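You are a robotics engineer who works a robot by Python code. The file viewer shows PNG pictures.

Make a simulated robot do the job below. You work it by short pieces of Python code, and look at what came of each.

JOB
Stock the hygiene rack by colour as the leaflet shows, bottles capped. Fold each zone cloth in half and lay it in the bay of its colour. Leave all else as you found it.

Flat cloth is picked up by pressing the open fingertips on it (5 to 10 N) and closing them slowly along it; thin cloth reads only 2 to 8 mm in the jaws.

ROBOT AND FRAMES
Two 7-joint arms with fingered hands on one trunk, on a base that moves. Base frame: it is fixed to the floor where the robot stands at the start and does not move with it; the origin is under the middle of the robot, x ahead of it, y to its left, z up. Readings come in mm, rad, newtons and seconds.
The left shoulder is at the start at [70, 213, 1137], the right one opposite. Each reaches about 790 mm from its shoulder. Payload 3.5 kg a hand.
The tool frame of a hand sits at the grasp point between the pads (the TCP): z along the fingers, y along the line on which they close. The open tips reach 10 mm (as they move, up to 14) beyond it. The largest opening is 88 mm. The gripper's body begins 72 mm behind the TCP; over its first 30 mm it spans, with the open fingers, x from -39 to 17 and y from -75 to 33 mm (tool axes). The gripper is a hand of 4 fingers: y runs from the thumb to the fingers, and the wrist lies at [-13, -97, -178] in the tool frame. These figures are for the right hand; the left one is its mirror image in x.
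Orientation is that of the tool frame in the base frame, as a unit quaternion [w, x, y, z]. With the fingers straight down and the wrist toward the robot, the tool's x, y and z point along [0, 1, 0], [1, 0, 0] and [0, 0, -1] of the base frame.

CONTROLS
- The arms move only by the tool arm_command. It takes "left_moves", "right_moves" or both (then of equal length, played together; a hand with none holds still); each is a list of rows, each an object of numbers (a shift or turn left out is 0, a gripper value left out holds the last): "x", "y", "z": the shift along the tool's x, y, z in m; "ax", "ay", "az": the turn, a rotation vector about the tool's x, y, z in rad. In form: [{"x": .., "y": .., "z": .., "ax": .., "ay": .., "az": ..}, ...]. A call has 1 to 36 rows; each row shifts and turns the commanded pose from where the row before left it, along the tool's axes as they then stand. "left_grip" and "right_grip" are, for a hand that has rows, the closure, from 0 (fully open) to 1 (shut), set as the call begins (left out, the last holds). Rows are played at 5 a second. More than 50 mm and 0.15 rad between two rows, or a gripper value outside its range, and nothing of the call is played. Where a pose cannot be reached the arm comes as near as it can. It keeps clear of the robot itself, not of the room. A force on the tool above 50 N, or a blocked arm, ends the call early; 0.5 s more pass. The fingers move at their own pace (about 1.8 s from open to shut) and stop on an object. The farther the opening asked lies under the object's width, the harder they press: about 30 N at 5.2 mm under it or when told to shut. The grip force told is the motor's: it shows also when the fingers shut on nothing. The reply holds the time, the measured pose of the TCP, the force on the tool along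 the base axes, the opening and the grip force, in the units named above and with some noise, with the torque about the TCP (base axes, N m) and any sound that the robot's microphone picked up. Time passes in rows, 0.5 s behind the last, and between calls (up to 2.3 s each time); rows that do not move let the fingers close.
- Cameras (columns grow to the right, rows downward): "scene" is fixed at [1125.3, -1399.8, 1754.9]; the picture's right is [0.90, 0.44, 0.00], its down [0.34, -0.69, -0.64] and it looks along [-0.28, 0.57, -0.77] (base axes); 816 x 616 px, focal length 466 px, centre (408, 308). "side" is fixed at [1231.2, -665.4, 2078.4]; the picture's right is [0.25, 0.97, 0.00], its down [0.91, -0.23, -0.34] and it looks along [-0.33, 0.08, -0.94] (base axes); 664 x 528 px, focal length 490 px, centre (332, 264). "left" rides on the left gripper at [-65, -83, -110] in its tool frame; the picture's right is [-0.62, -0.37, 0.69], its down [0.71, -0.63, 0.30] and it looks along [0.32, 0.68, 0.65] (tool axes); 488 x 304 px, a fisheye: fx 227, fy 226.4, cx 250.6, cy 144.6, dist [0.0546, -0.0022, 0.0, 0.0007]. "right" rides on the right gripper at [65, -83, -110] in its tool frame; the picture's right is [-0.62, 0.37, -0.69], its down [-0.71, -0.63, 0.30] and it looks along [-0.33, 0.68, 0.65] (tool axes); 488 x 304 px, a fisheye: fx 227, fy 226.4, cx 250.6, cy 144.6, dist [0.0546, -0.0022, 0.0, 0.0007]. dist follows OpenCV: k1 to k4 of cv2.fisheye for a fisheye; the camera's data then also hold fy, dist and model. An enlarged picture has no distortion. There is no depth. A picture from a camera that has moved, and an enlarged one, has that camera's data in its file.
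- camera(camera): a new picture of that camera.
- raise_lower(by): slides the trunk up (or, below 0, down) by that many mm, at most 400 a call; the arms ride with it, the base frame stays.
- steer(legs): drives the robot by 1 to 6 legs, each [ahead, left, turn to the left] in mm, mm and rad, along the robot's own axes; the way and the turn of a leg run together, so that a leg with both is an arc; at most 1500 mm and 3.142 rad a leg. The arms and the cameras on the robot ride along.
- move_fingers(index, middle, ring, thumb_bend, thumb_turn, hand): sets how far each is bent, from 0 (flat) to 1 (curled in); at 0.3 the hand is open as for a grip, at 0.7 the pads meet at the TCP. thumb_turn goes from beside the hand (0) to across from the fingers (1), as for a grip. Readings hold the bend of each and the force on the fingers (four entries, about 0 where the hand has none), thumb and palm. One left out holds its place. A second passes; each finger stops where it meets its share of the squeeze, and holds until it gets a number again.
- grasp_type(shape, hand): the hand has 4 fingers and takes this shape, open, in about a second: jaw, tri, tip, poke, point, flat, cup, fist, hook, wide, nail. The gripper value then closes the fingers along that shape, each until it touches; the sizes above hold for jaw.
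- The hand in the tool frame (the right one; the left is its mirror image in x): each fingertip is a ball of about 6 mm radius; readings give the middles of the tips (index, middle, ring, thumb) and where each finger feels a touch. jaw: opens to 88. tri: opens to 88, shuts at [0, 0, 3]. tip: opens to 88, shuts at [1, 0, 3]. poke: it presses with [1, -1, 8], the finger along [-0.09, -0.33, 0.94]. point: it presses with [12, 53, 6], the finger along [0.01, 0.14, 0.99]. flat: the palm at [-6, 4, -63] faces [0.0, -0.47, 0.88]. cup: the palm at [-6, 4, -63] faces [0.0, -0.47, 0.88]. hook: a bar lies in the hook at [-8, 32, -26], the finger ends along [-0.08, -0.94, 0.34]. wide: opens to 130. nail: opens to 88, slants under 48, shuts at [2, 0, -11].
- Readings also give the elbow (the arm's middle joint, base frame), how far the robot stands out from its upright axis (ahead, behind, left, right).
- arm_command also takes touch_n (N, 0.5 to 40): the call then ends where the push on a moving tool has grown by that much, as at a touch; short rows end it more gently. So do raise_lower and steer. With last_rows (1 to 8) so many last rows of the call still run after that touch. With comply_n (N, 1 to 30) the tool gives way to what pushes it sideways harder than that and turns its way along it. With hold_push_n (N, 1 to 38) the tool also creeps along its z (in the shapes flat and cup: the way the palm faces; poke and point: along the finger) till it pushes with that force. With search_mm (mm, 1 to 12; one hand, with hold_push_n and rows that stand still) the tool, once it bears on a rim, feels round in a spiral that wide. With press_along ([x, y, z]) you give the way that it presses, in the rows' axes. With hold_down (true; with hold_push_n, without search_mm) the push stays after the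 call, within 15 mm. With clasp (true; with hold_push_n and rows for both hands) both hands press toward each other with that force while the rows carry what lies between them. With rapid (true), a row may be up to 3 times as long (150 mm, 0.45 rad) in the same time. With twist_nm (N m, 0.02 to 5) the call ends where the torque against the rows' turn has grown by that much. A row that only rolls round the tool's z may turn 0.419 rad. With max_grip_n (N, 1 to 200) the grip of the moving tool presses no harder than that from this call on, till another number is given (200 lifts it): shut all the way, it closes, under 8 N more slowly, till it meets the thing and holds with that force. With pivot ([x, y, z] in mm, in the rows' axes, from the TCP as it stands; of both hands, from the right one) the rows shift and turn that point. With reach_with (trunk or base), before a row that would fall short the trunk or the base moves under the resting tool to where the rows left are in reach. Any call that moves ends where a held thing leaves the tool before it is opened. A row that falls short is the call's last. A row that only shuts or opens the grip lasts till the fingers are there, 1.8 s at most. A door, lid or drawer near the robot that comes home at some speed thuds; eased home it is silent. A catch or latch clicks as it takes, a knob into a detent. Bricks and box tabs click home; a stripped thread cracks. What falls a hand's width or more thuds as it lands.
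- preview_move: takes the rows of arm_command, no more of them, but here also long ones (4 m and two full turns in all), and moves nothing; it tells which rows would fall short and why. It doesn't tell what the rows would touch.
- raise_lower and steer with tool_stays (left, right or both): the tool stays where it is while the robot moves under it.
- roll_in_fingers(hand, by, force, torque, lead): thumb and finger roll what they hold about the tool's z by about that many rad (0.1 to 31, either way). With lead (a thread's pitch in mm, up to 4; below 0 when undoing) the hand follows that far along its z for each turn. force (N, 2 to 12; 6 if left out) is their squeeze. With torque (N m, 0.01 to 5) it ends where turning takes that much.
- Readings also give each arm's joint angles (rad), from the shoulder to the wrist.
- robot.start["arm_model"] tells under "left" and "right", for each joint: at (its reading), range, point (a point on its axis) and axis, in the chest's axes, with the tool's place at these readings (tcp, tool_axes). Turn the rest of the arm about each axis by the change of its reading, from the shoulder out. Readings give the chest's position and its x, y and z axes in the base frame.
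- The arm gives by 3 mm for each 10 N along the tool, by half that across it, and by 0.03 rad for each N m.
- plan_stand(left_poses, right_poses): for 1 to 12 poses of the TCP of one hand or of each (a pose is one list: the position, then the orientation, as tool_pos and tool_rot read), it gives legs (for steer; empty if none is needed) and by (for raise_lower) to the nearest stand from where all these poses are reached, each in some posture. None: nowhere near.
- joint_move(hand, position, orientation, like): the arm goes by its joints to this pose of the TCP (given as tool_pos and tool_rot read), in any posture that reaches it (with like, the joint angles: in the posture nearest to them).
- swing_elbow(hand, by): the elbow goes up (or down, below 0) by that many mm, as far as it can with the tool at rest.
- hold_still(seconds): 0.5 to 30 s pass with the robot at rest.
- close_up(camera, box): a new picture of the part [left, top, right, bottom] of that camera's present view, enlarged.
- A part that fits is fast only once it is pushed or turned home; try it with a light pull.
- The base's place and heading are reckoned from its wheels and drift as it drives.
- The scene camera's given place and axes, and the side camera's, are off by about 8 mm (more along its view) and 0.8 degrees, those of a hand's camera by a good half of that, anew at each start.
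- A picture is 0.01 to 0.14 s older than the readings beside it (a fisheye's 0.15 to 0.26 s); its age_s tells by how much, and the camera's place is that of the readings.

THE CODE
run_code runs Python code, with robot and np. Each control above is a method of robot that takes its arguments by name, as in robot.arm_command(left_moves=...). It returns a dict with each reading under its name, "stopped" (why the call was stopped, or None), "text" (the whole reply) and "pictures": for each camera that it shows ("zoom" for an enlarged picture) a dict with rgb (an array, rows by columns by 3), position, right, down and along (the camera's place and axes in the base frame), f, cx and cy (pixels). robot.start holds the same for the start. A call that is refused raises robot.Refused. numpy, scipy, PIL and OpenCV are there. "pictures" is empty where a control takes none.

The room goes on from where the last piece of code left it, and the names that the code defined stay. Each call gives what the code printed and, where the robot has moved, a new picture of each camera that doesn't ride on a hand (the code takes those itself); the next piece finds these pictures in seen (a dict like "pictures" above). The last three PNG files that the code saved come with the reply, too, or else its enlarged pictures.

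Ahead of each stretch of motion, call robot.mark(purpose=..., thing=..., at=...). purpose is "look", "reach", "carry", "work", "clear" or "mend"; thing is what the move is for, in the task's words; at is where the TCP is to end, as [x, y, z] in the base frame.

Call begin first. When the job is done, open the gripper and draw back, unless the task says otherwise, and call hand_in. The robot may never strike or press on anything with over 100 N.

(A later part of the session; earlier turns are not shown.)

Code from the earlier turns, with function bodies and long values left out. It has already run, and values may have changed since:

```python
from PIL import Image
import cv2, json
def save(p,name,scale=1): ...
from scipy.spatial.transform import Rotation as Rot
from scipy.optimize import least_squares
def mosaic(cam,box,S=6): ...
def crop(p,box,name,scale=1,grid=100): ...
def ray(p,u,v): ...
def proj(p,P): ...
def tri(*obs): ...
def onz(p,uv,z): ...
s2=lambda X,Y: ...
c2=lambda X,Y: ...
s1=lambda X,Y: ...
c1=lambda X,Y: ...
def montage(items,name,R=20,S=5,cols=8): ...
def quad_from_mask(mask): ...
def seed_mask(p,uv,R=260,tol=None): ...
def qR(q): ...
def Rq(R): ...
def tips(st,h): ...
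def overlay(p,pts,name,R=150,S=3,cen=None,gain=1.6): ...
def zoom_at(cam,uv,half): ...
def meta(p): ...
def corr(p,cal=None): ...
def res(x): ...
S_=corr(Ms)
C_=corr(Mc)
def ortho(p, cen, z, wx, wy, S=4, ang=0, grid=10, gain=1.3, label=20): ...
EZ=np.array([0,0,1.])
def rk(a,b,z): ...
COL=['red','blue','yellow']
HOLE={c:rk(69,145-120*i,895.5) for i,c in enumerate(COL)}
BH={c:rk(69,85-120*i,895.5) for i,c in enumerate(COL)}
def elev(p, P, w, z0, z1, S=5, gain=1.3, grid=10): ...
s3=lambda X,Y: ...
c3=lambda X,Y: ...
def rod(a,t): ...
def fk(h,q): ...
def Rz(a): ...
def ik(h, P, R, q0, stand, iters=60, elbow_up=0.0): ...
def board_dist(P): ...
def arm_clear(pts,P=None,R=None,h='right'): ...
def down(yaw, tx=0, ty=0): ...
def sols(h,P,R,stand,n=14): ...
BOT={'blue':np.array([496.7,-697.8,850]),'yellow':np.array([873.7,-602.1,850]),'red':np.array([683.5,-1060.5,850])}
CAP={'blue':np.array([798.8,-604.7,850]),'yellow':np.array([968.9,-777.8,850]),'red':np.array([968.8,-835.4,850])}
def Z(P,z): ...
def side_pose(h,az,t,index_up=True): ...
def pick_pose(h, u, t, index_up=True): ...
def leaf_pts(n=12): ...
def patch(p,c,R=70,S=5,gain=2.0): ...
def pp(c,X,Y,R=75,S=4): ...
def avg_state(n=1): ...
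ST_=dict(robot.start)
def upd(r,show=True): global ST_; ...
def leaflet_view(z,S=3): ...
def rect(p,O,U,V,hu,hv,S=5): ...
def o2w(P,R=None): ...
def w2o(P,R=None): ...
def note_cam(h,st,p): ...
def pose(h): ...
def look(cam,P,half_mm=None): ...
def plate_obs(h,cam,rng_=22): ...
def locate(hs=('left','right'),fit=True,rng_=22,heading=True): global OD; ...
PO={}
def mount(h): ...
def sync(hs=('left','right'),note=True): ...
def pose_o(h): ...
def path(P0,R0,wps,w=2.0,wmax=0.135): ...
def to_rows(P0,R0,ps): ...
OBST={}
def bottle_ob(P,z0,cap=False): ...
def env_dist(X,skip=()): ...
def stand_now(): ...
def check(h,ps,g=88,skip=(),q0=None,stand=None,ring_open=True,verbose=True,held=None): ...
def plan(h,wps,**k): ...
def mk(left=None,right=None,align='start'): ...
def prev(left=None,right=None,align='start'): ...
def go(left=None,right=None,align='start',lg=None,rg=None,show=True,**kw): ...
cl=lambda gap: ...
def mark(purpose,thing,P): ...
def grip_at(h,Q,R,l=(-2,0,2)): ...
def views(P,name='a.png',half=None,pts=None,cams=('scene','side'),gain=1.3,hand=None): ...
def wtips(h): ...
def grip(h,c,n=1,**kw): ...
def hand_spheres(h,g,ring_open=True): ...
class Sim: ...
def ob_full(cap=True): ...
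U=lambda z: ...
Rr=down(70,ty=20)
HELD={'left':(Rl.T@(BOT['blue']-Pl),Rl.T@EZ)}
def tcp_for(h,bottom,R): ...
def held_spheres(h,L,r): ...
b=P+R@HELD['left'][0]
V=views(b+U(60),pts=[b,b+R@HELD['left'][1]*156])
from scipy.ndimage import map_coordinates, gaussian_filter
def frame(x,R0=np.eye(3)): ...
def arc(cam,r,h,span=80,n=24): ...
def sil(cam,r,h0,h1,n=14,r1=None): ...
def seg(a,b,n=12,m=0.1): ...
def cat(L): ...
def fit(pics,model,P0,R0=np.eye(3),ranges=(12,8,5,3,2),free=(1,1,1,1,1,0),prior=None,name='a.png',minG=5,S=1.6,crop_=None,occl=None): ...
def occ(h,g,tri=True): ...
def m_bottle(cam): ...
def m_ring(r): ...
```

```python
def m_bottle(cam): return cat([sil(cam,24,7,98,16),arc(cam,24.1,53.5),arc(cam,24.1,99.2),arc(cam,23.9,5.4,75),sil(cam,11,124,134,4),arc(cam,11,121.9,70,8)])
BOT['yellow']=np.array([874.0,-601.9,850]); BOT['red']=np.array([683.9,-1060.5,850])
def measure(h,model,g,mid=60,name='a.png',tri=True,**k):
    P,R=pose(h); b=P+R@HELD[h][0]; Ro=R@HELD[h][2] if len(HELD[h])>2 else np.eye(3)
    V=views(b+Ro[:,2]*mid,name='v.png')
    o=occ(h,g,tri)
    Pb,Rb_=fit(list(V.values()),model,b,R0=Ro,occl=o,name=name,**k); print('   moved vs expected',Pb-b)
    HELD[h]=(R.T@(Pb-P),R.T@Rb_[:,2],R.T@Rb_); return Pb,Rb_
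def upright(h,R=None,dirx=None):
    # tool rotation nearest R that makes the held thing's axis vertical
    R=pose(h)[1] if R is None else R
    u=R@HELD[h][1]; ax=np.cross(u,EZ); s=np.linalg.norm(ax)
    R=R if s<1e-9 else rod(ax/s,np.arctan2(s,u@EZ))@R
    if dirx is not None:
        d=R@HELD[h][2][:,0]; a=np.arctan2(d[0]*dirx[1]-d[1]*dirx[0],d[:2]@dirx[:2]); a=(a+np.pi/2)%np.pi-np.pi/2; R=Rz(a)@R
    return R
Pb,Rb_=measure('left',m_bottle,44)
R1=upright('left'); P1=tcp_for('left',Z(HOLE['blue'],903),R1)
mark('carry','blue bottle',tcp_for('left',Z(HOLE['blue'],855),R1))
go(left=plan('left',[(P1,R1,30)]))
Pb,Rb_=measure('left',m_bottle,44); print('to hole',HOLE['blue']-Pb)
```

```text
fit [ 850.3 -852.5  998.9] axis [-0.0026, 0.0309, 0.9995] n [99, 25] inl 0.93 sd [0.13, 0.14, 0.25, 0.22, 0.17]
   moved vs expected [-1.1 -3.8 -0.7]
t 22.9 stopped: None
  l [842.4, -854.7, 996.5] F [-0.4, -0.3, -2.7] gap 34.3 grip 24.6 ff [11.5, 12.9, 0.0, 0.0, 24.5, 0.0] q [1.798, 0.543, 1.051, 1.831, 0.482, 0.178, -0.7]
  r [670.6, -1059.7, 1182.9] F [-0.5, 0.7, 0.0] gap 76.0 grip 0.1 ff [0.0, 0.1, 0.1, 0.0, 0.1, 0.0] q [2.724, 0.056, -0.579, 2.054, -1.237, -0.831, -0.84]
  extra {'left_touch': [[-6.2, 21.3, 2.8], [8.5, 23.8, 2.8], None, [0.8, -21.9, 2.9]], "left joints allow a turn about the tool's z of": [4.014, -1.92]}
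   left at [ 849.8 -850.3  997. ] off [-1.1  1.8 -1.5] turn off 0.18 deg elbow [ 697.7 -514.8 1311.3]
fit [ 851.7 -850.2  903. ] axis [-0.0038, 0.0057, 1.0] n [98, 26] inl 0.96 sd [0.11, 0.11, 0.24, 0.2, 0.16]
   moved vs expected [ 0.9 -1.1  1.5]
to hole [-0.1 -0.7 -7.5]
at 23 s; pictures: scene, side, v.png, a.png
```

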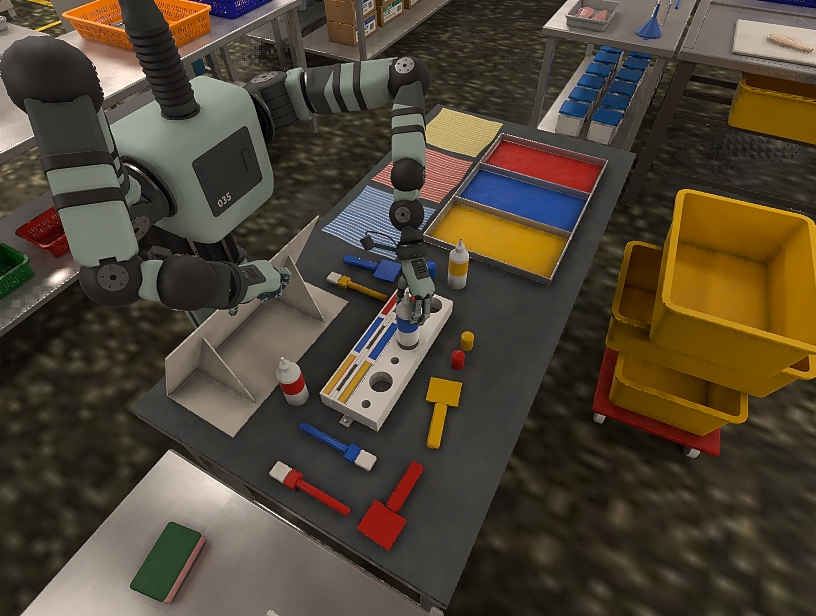

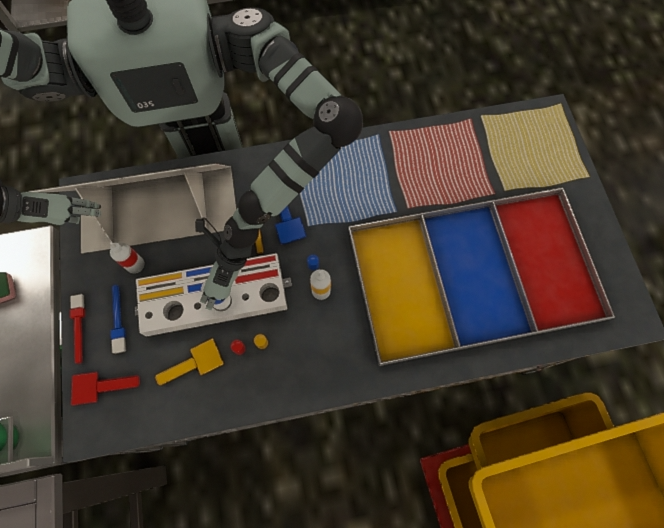

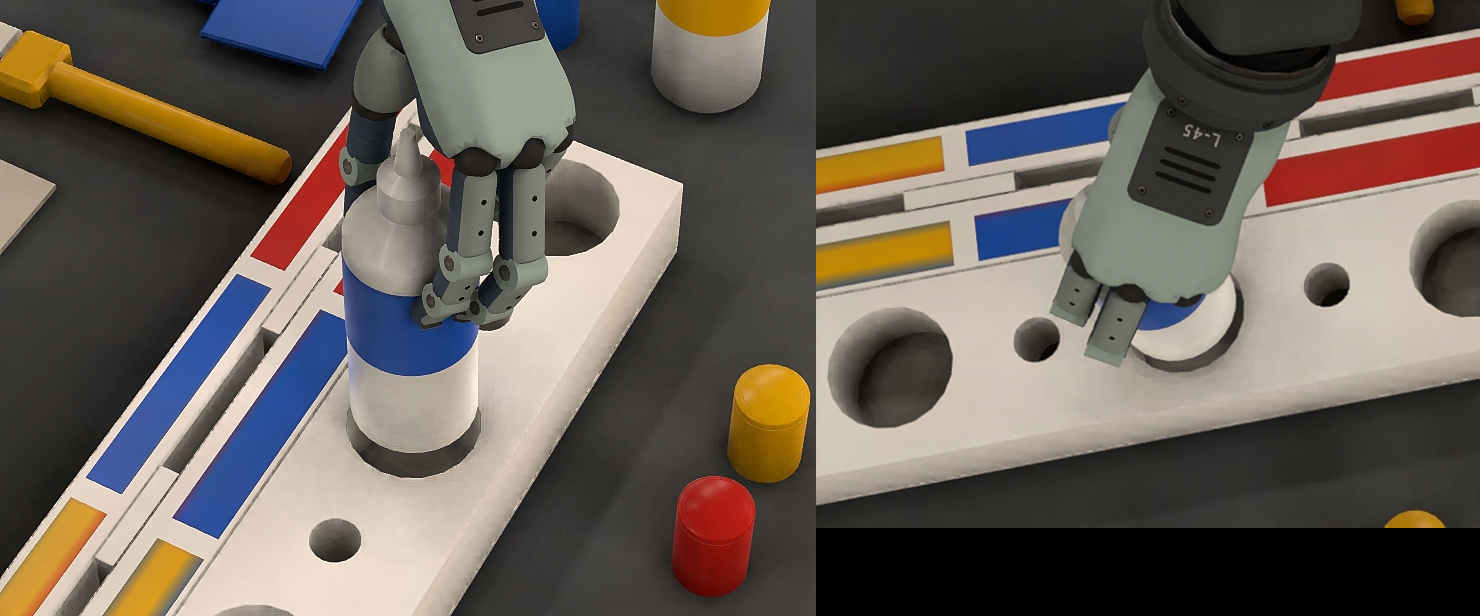

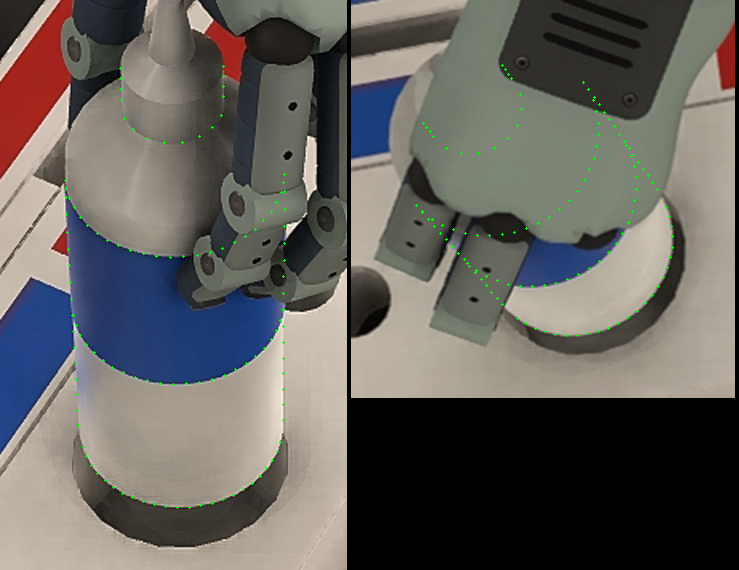

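```python
def go(left=None,right=None,align='start',lg=None,rg=None,show=True,**kw):
    a=mk(left,right,align)
    if lg is not None: a['left_grip']=float(lg)
    if rg is not None: a['right_grip']=float(rg)
    old=dict(PO)
    r=upd(robot.arm_command(**a,**kw),False); sync()
    if show: print('t',r['time'],'stopped:',r['stopped'],{k:r[k] for k in r if k not in robot.start and 'allow' not in k and 'touch' not in k[-5:] and 'mean' not in k})
    for h,ps in (('left',left),('right',right)):
        Pm=(PO[h][0]+np.array(ST_[h+'_tool_pos']))/2; Rm=Rot.from_matrix([PO[h][1],qR(ST_[h+'_tool_rot'])]).mean().as_matrix()
        Pp,Rp=w2o(*ps[-1]) if ps is not None else old[h]
        e=Pm-Pp; ea=Rot.from_matrix(Rp.T@Rm).magnitude()
        if r['stopped'] is None and np.linalg.norm(e)<3.5 and ea<0.02 and 'hold_push_n' not in kw:
            PO[h]=(Pp+0.35*e,Rot.from_matrix([Rp,Rm]).mean(weights=[0.65,0.35]).as_matrix())
        else: PO[h]=(Pm,Rm)
        if ps is not None and show:
            print('  ',h,'at',pose(h)[0],'off',e,'%.2f deg'%np.degrees(ea),'F',ST_[h+'_ft_force'],'gap',ST_[h+'_finger_gap'],'ff',ST_[h+'_finger forces'],'elbow',o2w(ST_[h+'_elbow']),'q',ST_[h+'_joint angles'])
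    return r
def grip(h,c,n=1,**kw):
    r=go(**{h:[pose(h)]*n,h[0]+'g':c},**kw); print('   tips',ST_[h+'_fingertips'],'touch',r.get(h+'_touch')); return r
R1=upright('left')
ps=plan('left',[(tcp_for('left',Z(HOLE['blue'],897),R1),R1,5),(tcp_for('left',Z(HOLE['blue'],851),R1),R1,5)],w=1)
r=go(left=ps,touch_n=5)
Pb,Rb_=measure('left',lambda cam:cat([sil(cam,24,50,98,16),arc(cam,24.1,53.5),arc(cam,24.1,99.2),sil(cam,11,124,134,4),arc(cam,11,121.9,70,8)]),44)
```

```text
t 25.7 stopped: None {}
   left at [ 850.2 -852.3  945.8] off [ 0.1 -2.   2.5] 0.25 deg F [-0.4, -0.5, 1.9] gap 34.3 ff [12.0, 12.6, 0.0, 0.0, 25.2, 0.0] elbow [ 704.5 -528.1 1281.9] q [1.663, 0.508, 1.026, 1.751, 0.4, 0.227, -0.789]
fit [ 851.4 -853.9  858.1] axis [0.0058, -0.0062, 1.0] n [68, 2] inl 0.96 sd [0.35, 0.51, 0.57, 0.34, 0.3]
   moved vs expected [-0.4 -2.3  6.2]
at 26 s; pictures: scene, side, v.png, a.png
```

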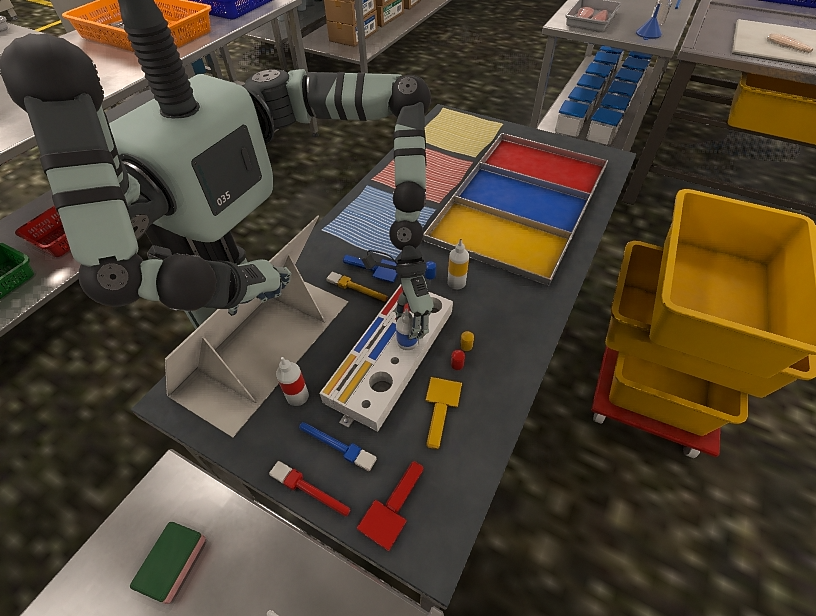

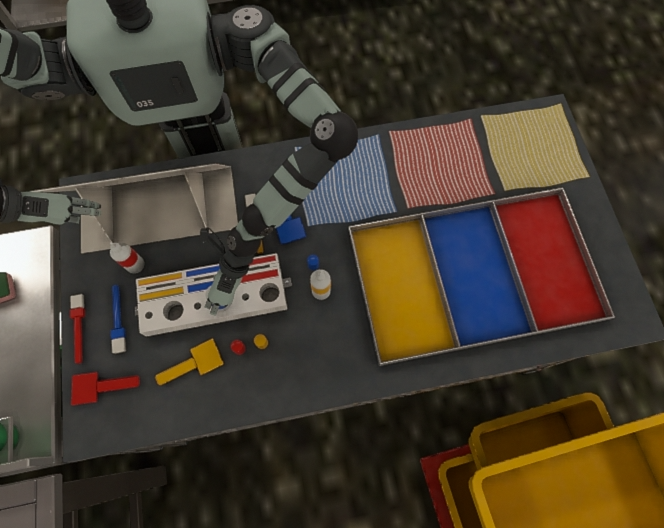

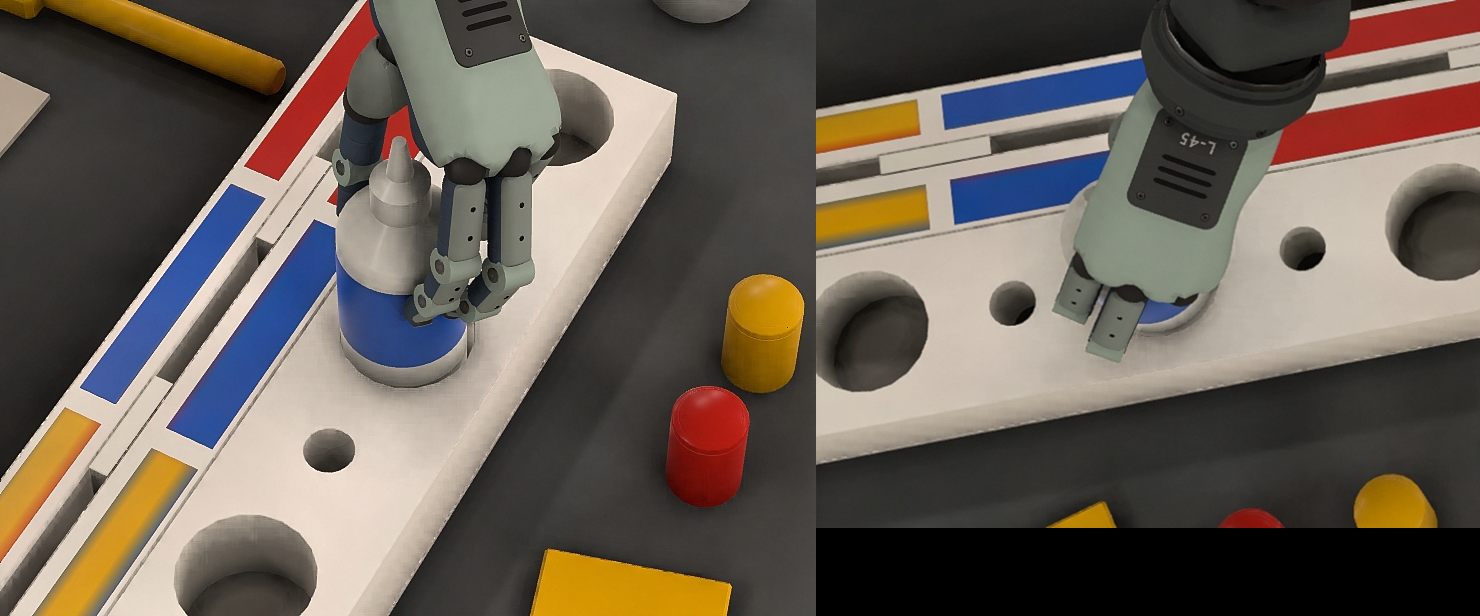

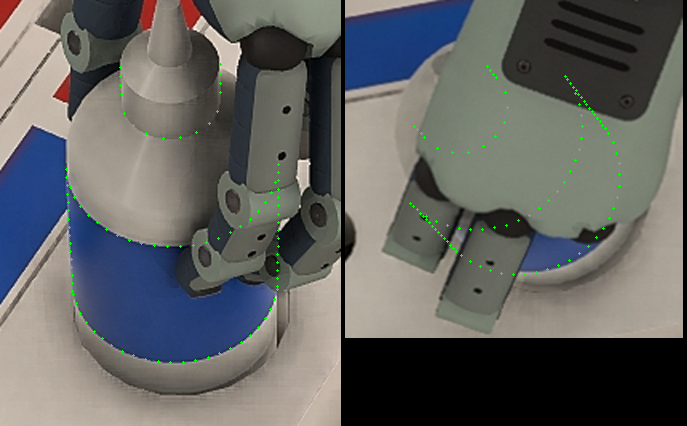

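```python
HB={'left':np.zeros(3),'right':np.zeros(3)}
def pose(h):
    P,R=o2w(*PO[h]); return P+HB[h],R
def go(left=None,right=None,align='start',lg=None,rg=None,show=True,**kw):
    a=mk(left,right,align)
    if lg is not None: a['left_grip']=float(lg)
    if rg is not None: a['right_grip']=float(rg)
    old=dict(PO)
    r=upd(robot.arm_command(**a,**kw),False); sync()
    if show: print('t',r['time'],'stopped:',r['stopped'],{k:r[k] for k in r if k not in robot.start and 'allow' not in k and 'touch' not in k[-5:] and 'mean' not in k})
    for h,ps in (('left',left),('right',right)):
        Pm=(PO[h][0]+np.array(ST_[h+'_tool_pos']))/2; Rm=Rot.from_matrix([PO[h][1],qR(ST_[h+'_tool_rot'])]).mean().as_matrix()
        Pp,Rp=w2o(ps[-1][0]-HB[h],ps[-1][1]) if ps is not None else old[h]
        e=Pm-Pp; ea=Rot.from_matrix(Rp.T@Rm).magnitude()
        if r['stopped'] is None and np.linalg.norm(e)<3.5 and ea<0.02 and 'hold_push_n' not in kw:
            PO[h]=(Pp+0.35*e,Rot.from_matrix([Rp,Rm]).mean(weights=[0.65,0.35]).as_matrix())
        else: PO[h]=(Pm,Rm)
        if ps is not None and show:
            print('  ',h,'at',pose(h)[0],'off',e,'%.2f deg'%np.degrees(ea),'F',ST_[h+'_ft_force'],'gap',ST_[h+'_finger_gap'],'ff',ST_[h+'_finger forces'],'elbow',o2w(ST_[h+'_elbow']),'q',ST_[h+'_joint angles'])
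    return r
PL2=[]
def fix(h,apply=True):
    oo=[(c,plate_obs(h,c,12)) for c in ('side','scene')]; oo=[(c,o) for c,o in oo if o and o['score']>0.65]
    if len(oo)==2: d=tri(*[(o['z'],o['uv']) for c,o in oo])[0]-oo[0][1]['O']
    elif len(oo)==1:
        o=oo[0][1]; a,v=ray(o['z'],*o['uv']); d=a+v*((o['O']-a)@v)-o['O']
    else: print(h,'plate not seen'); return None
    print(h,'plate',[(c,round(o['score'],2)) for c,o in oo],'seen-expected',d,'total bias',HB[h]+d)
    PL2.append((h,len(oo),HB[h]+d,*pose(h)))
    if apply: HB[h]=HB[h]+d
    return d
def wait(h,n): return [pose(h)]*n
def blank(): Image.fromarray(np.zeros((8,8,3),np.uint8)).save('a.png')
fix('left'); fix('right')
OBST['bottle blue']=bottle_ob(HOLE['blue'],855)
Pl,Rl=pose('left')
Ry=down(-15,ty=-20); Pyg=grip_at('left',Z(BOT['yellow'],942),Ry,(-1,0,2))
Prg=grip_at('right',Z(BOT['red'],942),Rr,(-1,0,2))
pl_=wait('left',2)+plan('left',[(Z(Pl,1045),Rl,30),(Z(Pyg,1050),Ry),(Pyg+U(30),Ry,30),(Pyg,Ry,15)])
pr_=plan('right',[(Prg+U(90),Rr,35),(Prg+U(30),Rr,25),(Prg,Rr,15)])
check('left',pl_,g=72,ring_open=False); check('right',pr_,g=76,ring_open=False); prev(pl_,pr_,'end'); blank()
```

```text
left plate [('side', 0.95), ('scene', 0.94)] seen-expected [-0.8 -2.5  2.7] total bias [-0.8 -2.5  2.7]
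right plate [('side', 0.96), ('scene', 0.87)] seen-expected [-0.2  1.4  2.2] total bias [-0.2  1.4  2.2]
left 18 rows; ik err 0.1 arm-stand 156 lim 0.58 {'bottle yellow': (8, 17), 'bottle blue': (4, 1)} q end [1.73, 1.12, 0.89, 1.74, 0.31, -0.01, -1.06]
right 11 rows; ik err 0.0 arm-stand 84 lim 0.24 {'board': (29, 6), 'bottle red': (8, 10)} q end [1.99, 0.15, -0.45, 1.89, -1.05, -0.37, -1.27]
preview: every row is in reach
left
at 26 s; pictures: scene, side, a.png
```

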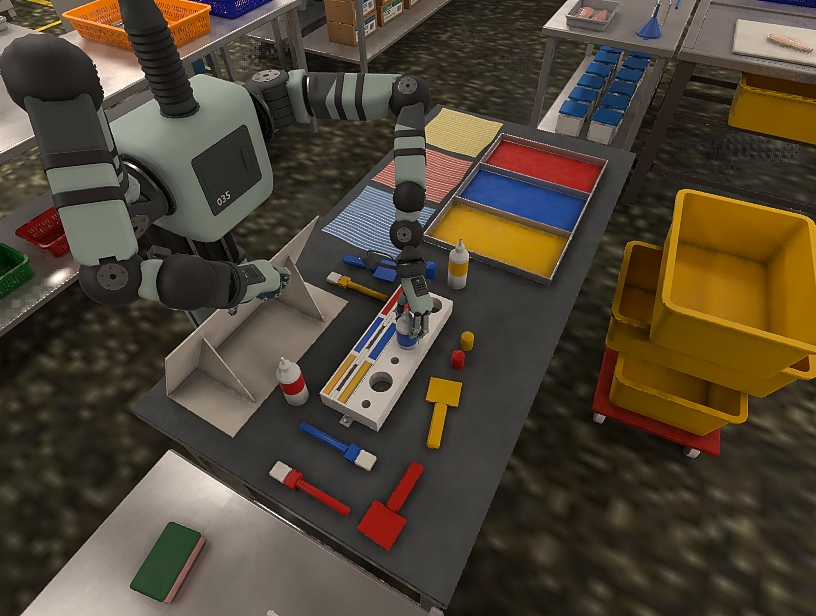

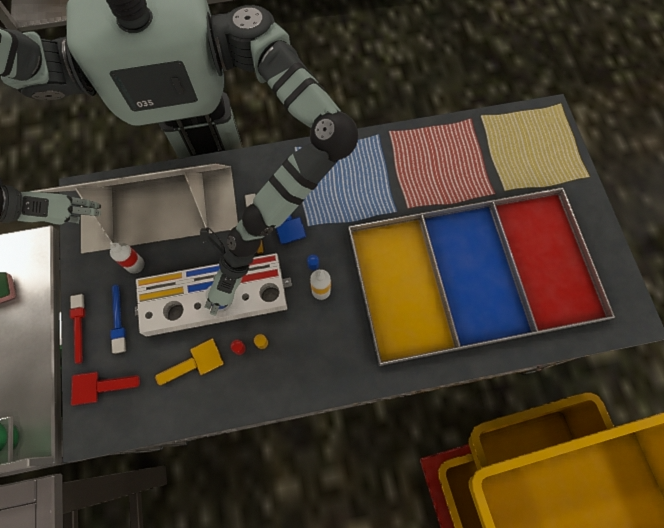

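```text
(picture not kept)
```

```python
def release(h,gap,thing,lift=None):
    P,R=pose(h); mark('clear',thing,P)
    return go(**{h:[(P,R)],h[0]+'g':cl(gap)})
release('left',76,'blue bottle')
Pl,Rl=pose('left')
pl_=plan('left',[(Z(Pl,1045),Rl,35),(Z(Pyg,1050),Ry),(Pyg+U(30),Ry,30),(Pyg,Ry,15)])
pr_=plan('right',[(Prg+U(90),Rr,30),(Prg+U(30),Rr,22),(Prg,Rr,15)])
mark('reach','yellow bottle',Pyg)
go(pl_,pr_,align='end')
fix('left');fix('right'); print(pose('left')[0]-Pyg,pose('right')[0]-Prg)
views(Z(BOT['red'],940),pts=wtips('right'));views(Z(BOT['yellow'],940),name='b.png',pts=wtips('left'))
```

```text
t 27.9 stopped: None {}
   left at [ 849.4 -855.   949.3] off [ 0.1 -0.8  2.1] 0.12 deg F [0.0, -0.4, 0.1] gap 76.3 ff [0.0, 0.1, 0.1, 0.0, 0.0, 0.0] elbow [ 704.5 -528.1 1281.9] q [1.665, 0.508, 1.025, 1.751, 0.401, 0.225, -0.787]
t 31.9 stopped: None {}
   left at [ 874.1 -602.8  943.8] off [ 0.6 -1.9 -1.2] 0.19 deg F [-1.3, 0.7, 0.3] gap 76.5 ff [0.0, 0.1, 0.0, 0.1, 0.0, 0.2] elbow [ 593.6 -382.  1277.1] q [1.744, 1.126, 0.864, 1.744, 0.291, -0.009, -1.063]
   right at [  683.6 -1060.4   944.5] off [-0.2  0.1  0.7] 0.38 deg F [-0.3, -0.5, 0.2] gap 76.0 ff [0.0, 0.1, 0.0, 0.0, 0.0, 0.0] elbow [  669.4 -1132.8  1367.1] q [1.998, 0.164, -0.44, 1.895, -1.035, -0.374, -1.281]
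left plate [('side', 0.97), ('scene', 0.93)] seen-expected [-1.1  1.4 -2.9] total bias [-1.9 -1.1 -0.2]
right plate [('side', 0.96), ('scene', 0.91)] seen-expected [ 1.5 -0.4 -0.4] total bias [1.3 1.  1.9]
[-0.9  0.7 -3.3] [ 1.4 -0.3 -0.1]
at 32 s; pictures: scene, side, a.png, b.png
```

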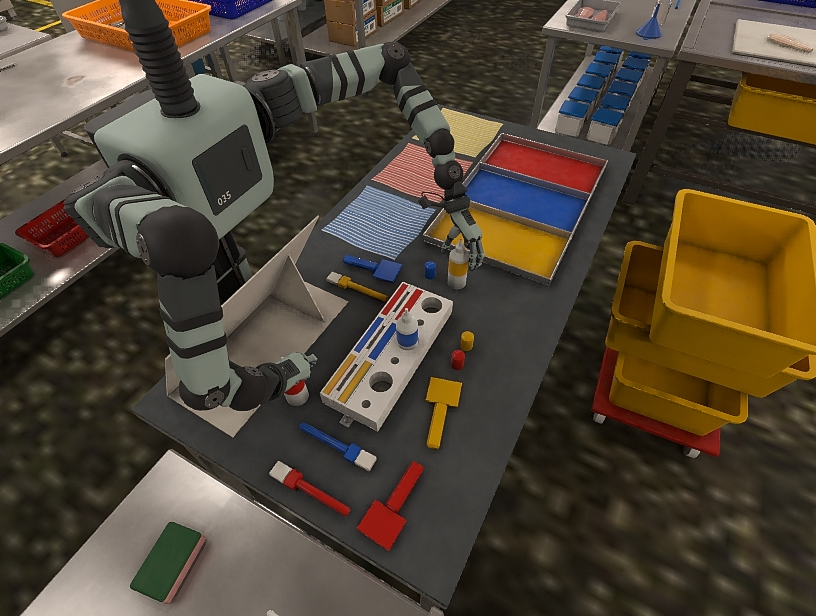

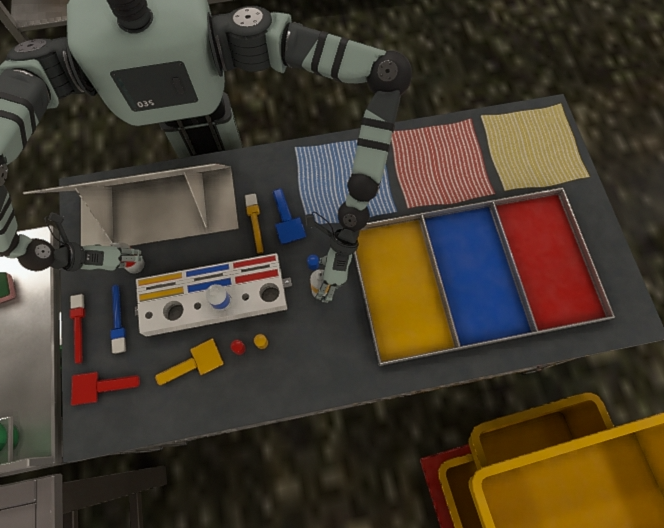

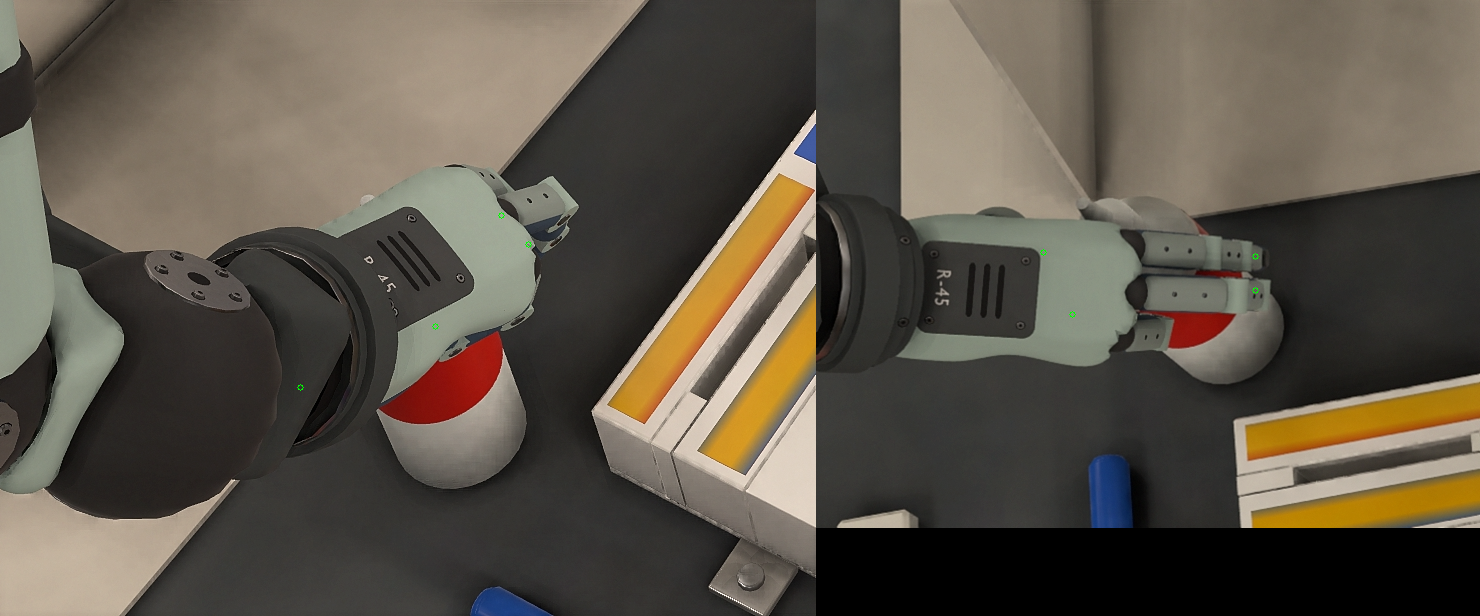

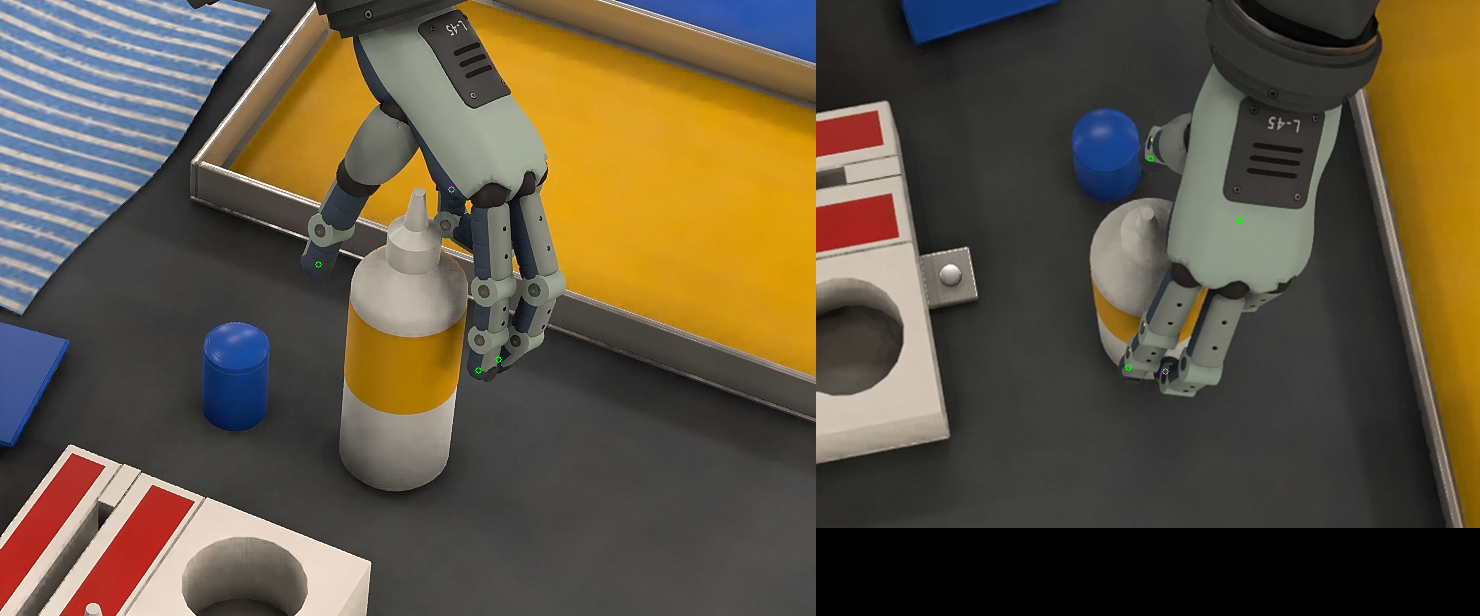

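```python
go(wait('left',1),wait('right',1),lg=1,rg=1,max_grip_n=25)
print(ST_['left_touch'],ST_['right_touch'])
def set_held(h,bottom,Ro=np.eye(3)):
    P,R=pose(h); HELD[h]=(R.T@(np.array(bottom,float)-P),R.T@Ro[:,2],R.T@Ro)
set_held('left',BOT['yellow']); set_held('right',BOT['red'])
OBST.pop('bottle yellow'); OBST.pop('bottle red')
Pl,Rl=pose('left'); R1=down(-25,ty=-20)
pl_=plan('left',[(Pl+U(40),Rl,25),(tcp_for('left',np.array([870,-720,1035]),Rl),Rl),(tcp_for('left',Z(HOLE['yellow'],1040),R1),R1),(tcp_for('left',Z(HOLE['yellow'],915),R1),R1,35)])
check('left',pl_,g=44,ring_open=False,held=held_spheres('left',100,24)); r=prev(pl_)
if ST_['left_finger_gap']>30 and r['text'].startswith('every row'):
    mark('carry','yellow bottle',tcp_for('left',Z(HOLE['yellow'],855),R1))
    go(pl_)
    Pb,Rb_=measure('left',m_bottle,44); print('to hole',HOLE['yellow']-Pb)
```

```text
t 33.8 stopped: None {}
   left at [ 873.1 -601.8  940.6] off [ 0.4 -1.1 -1.1] 0.13 deg F [0.4, -0.2, -0.1] gap 40.2 ff [8.4, 7.9, 0.0, 0.1, 16.5, 0.0] elbow [ 593.6 -382.  1277.1] q [1.744, 1.126, 0.864, 1.744, 0.293, -0.009, -1.063]
   right at [  685.  -1060.7   944.2] off [-0.1  0.   0.2] 0.26 deg F [-0.3, 0.6, -0.3] gap 39.7 ff [9.0, 8.7, 0.1, 0.1, 16.8, 0.1] elbow [  669.4 -1132.8  1367.1] q [1.998, 0.164, -0.44, 1.895, -1.035, -0.374, -1.283]
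[[-6.5, 22.6, 3.2], [6.1, 23.8, 4.0], None, [0.2, -22.8, 3.2]] [[6.8, 22.7, 2.7], [-7.3, 22.0, 3.3], None, [1.0, -23.9, 3.1]]
Traceback (most recent call last):
  File "code40", line 10, in <module>
    check('left',pl_,g=44,ring_open=False,held=held_spheres('left',100,24)); r=prev(pl_)
                                               ~~~~~~~~~~~~^^^^^^^^^^^^^^^
  File "code31", line 8, in held_spheres
    def held_spheres(h,L,r): b,u=HELD[h]; return (np.array([b+u*s for s in np.linspace(r,L,6)]),np.full(6,float(r)))
                             ^^^
ValueError: too many values to unpack (expected 2)
at 34 s; pictures: scene, side
```

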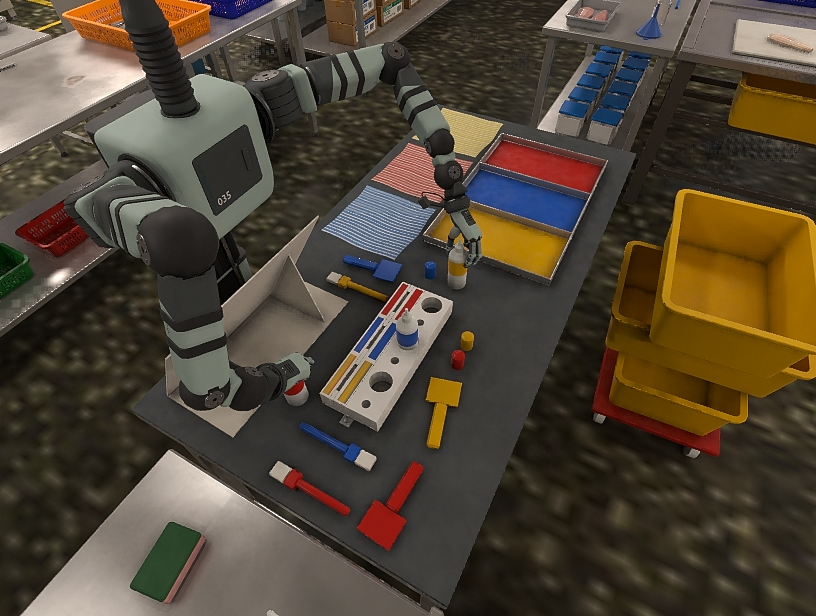

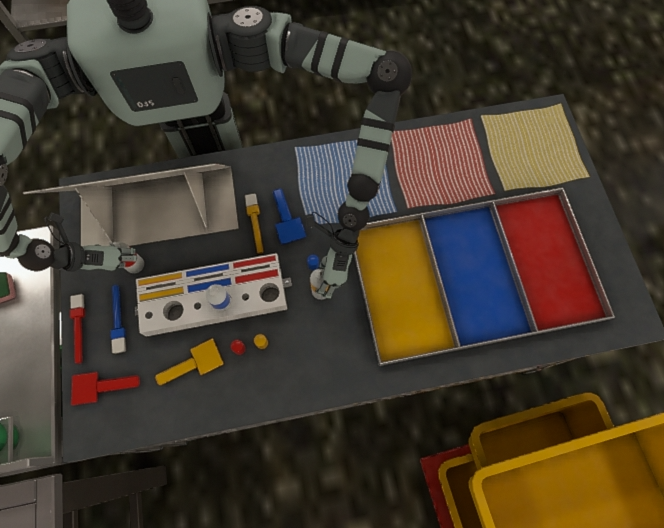

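```python
def held_spheres(h,L,r): b,u=HELD[h][:2]; return (np.array([b+u*s for s in np.linspace(r,L,6)]),np.full(6,float(r)))
q,e,am,w=check('left',pl_,g=44,ring_open=False,held=held_spheres('left',100,24)); r=prev(pl_)
if r['text'].startswith('every row') and w['bottle blue'][0]>10:
    mark('carry','yellow bottle',tcp_for('left',Z(HOLE['yellow'],855),R1))
    go(pl_)
    Pb,Rb_=measure('left',m_bottle,44); print('to hole',HOLE['yellow']-Pb)
```

```text
left 17 rows; ik err 0.1 arm-stand 151 lim 0.53 {'table': (7, 0), 'rack': (19, 16), 'cap blue': (37, 0), 'bottle blue': (28, 9)} q end [1.78, 0.15, 1.09, 1.63, 0.55, 0.27, -0.37]
preview: every row is in reach
left 
t 38.4 stopped: None {}
   left at [ 843.7 -971.1 1005.7] off [-1.2 -1.   0.3] 0.42 deg F [-0.6, 0.4, -1.0] gap 34.4 ff [12.5, 11.0, 0.1, 0.0, 24.2, 0.1] elbow [ 719.7 -625.3 1318.2] q [1.784, 0.169, 1.112, 1.651, 0.571, 0.278, -0.384]
fit [ 846.3 -972.8  915.7] axis [-0.0101, 0.0091, 0.9999] n [97, 30] inl 0.96 sd [0.1, 0.09, 0.21, 0.15, 0.14]
   moved vs expected [ 1.6 -1.7  0.6]
to hole [ -1.1   1.9 -19.9]
at 38 s; pictures: scene, side, v.png, a.png
```

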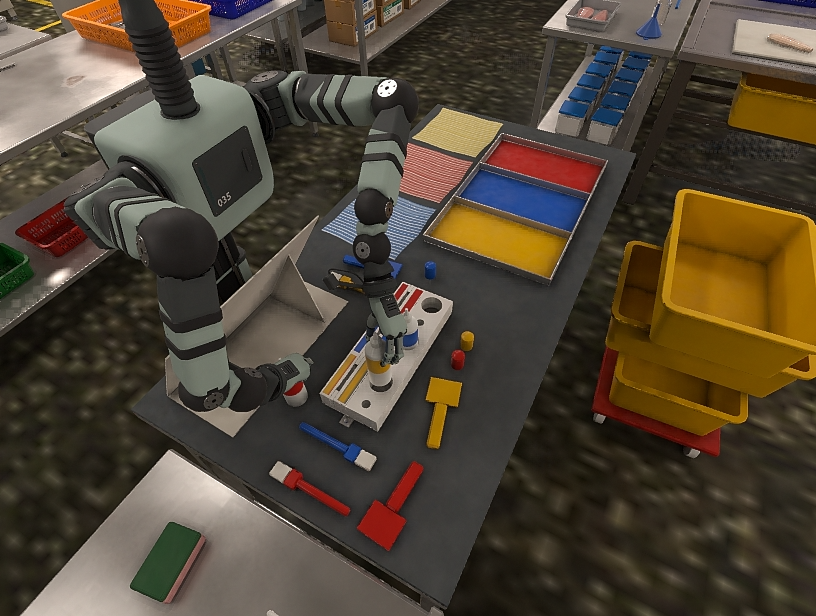

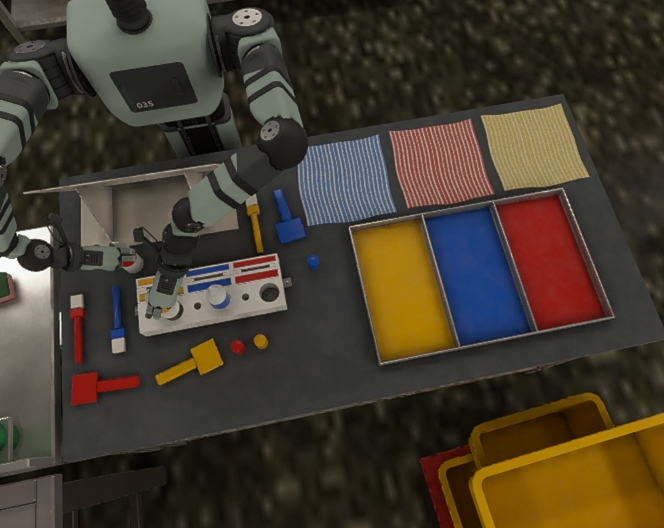

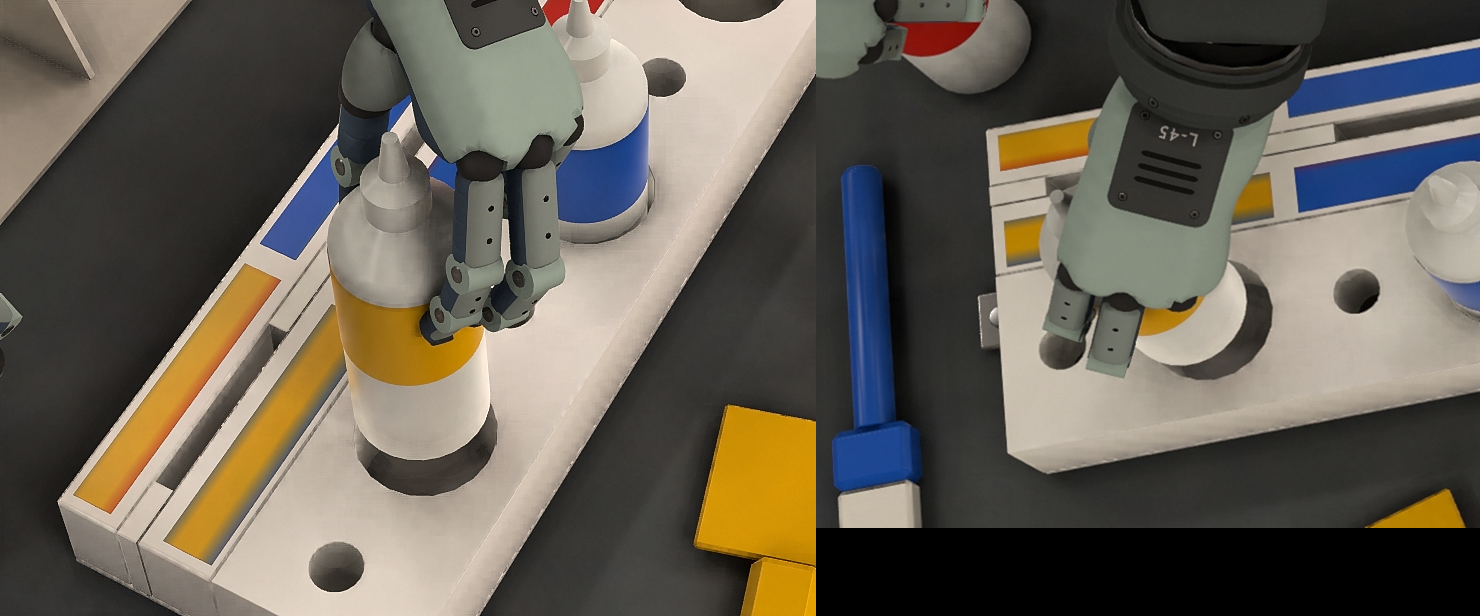

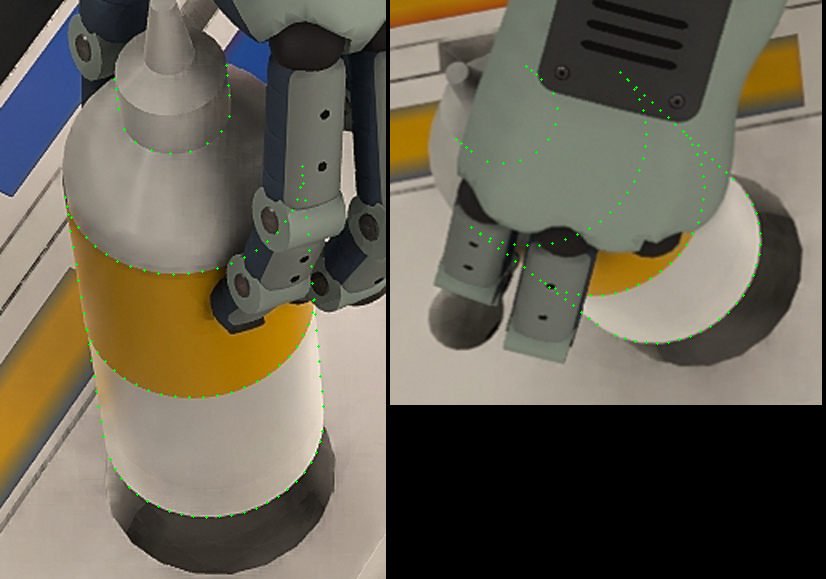

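```python
def insert(h,C,z_top,z_end,touch=5,dirx=None,v=5):
    R1=upright(h,dirx=dirx)
    ps=plan(h,[(tcp_for(h,Z(C,z_top),R1),R1,6),(tcp_for(h,Z(C,z_end),R1),R1,v)],w=1)
    r=go(**{h:ps},touch_n=touch); P,R=pose(h); print('   bottom at',P+R@HELD[h][0]); return r
insert('left',HOLE['yellow'],902,852)
P,R=pose('left'); zb=(P+R@HELD['left'][0])[2]
if zb<859:
    release('left',76,'yellow bottle')
    OBST['bottle yellow']=bottle_ob(HOLE['yellow'],855)
def m_cap(cam): return cat([sil(cam,14.5,2,37,12),arc(cam,14.5,0.5,75,16),arc(-cam,14.3,40,75,16)])
for c in COL:
    Pc,_=fit([S_,C_],m_cap,CAP[c],free=(1,1,1,0,0,0),name='b.png',S=3); print(Pc-CAP[c])
```

```text
t 41.7 stopped: None {}
   left at [ 843.5 -970.4  942.9] off [-0.1 -0.9  2.6] 0.29 deg F [-0.6, -0.8, 1.6] gap 34.3 ff [13.3, 12.9, 0.0, 0.0, 25.1, 0.0] elbow [ 724.4 -637.6 1277.9] q [1.66, 0.126, 1.023, 1.56, 0.45, 0.323, -0.463]
   bottom at [ 845.2 -971.2  852.9]
t 43.5 stopped: None {}
   left at [ 843.3 -970.3  942.5] off [-0.7  0.2 -1.1] 0.12 deg F [-0.3, 0.0, 0.1] gap 74.2 ff [0.0, 0.0, 0.0, 0.0, 0.0, 0.0] elbow [ 725.2 -637.8 1277.6] q [1.656, 0.126, 1.021, 1.559, 0.449, 0.325, -0.464]
fit [ 968.9 -835.6  851.3] axis [0.0, 0.0, 1.0] n [56, 56] inl 1.00 sd [0.06, 0.07, 0.21]
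[ 0.1 -0.2  1.3]
fit [ 798.8 -604.5  850.6] axis [0.0, 0.0, 1.0] n [56, 56] inl 1.00 sd [0.1, 0.09, 0.22]
[-0.   0.2  0.6]
fit [ 969.2 -778.2  851.1] axis [0.0, 0.0, 1.0] n [56, 56] inl 1.00 sd [0.06, 0.07, 0.23]
[ 0.3 -0.4  1.1]
at 44 s; pictures: scene, side, b.png
```

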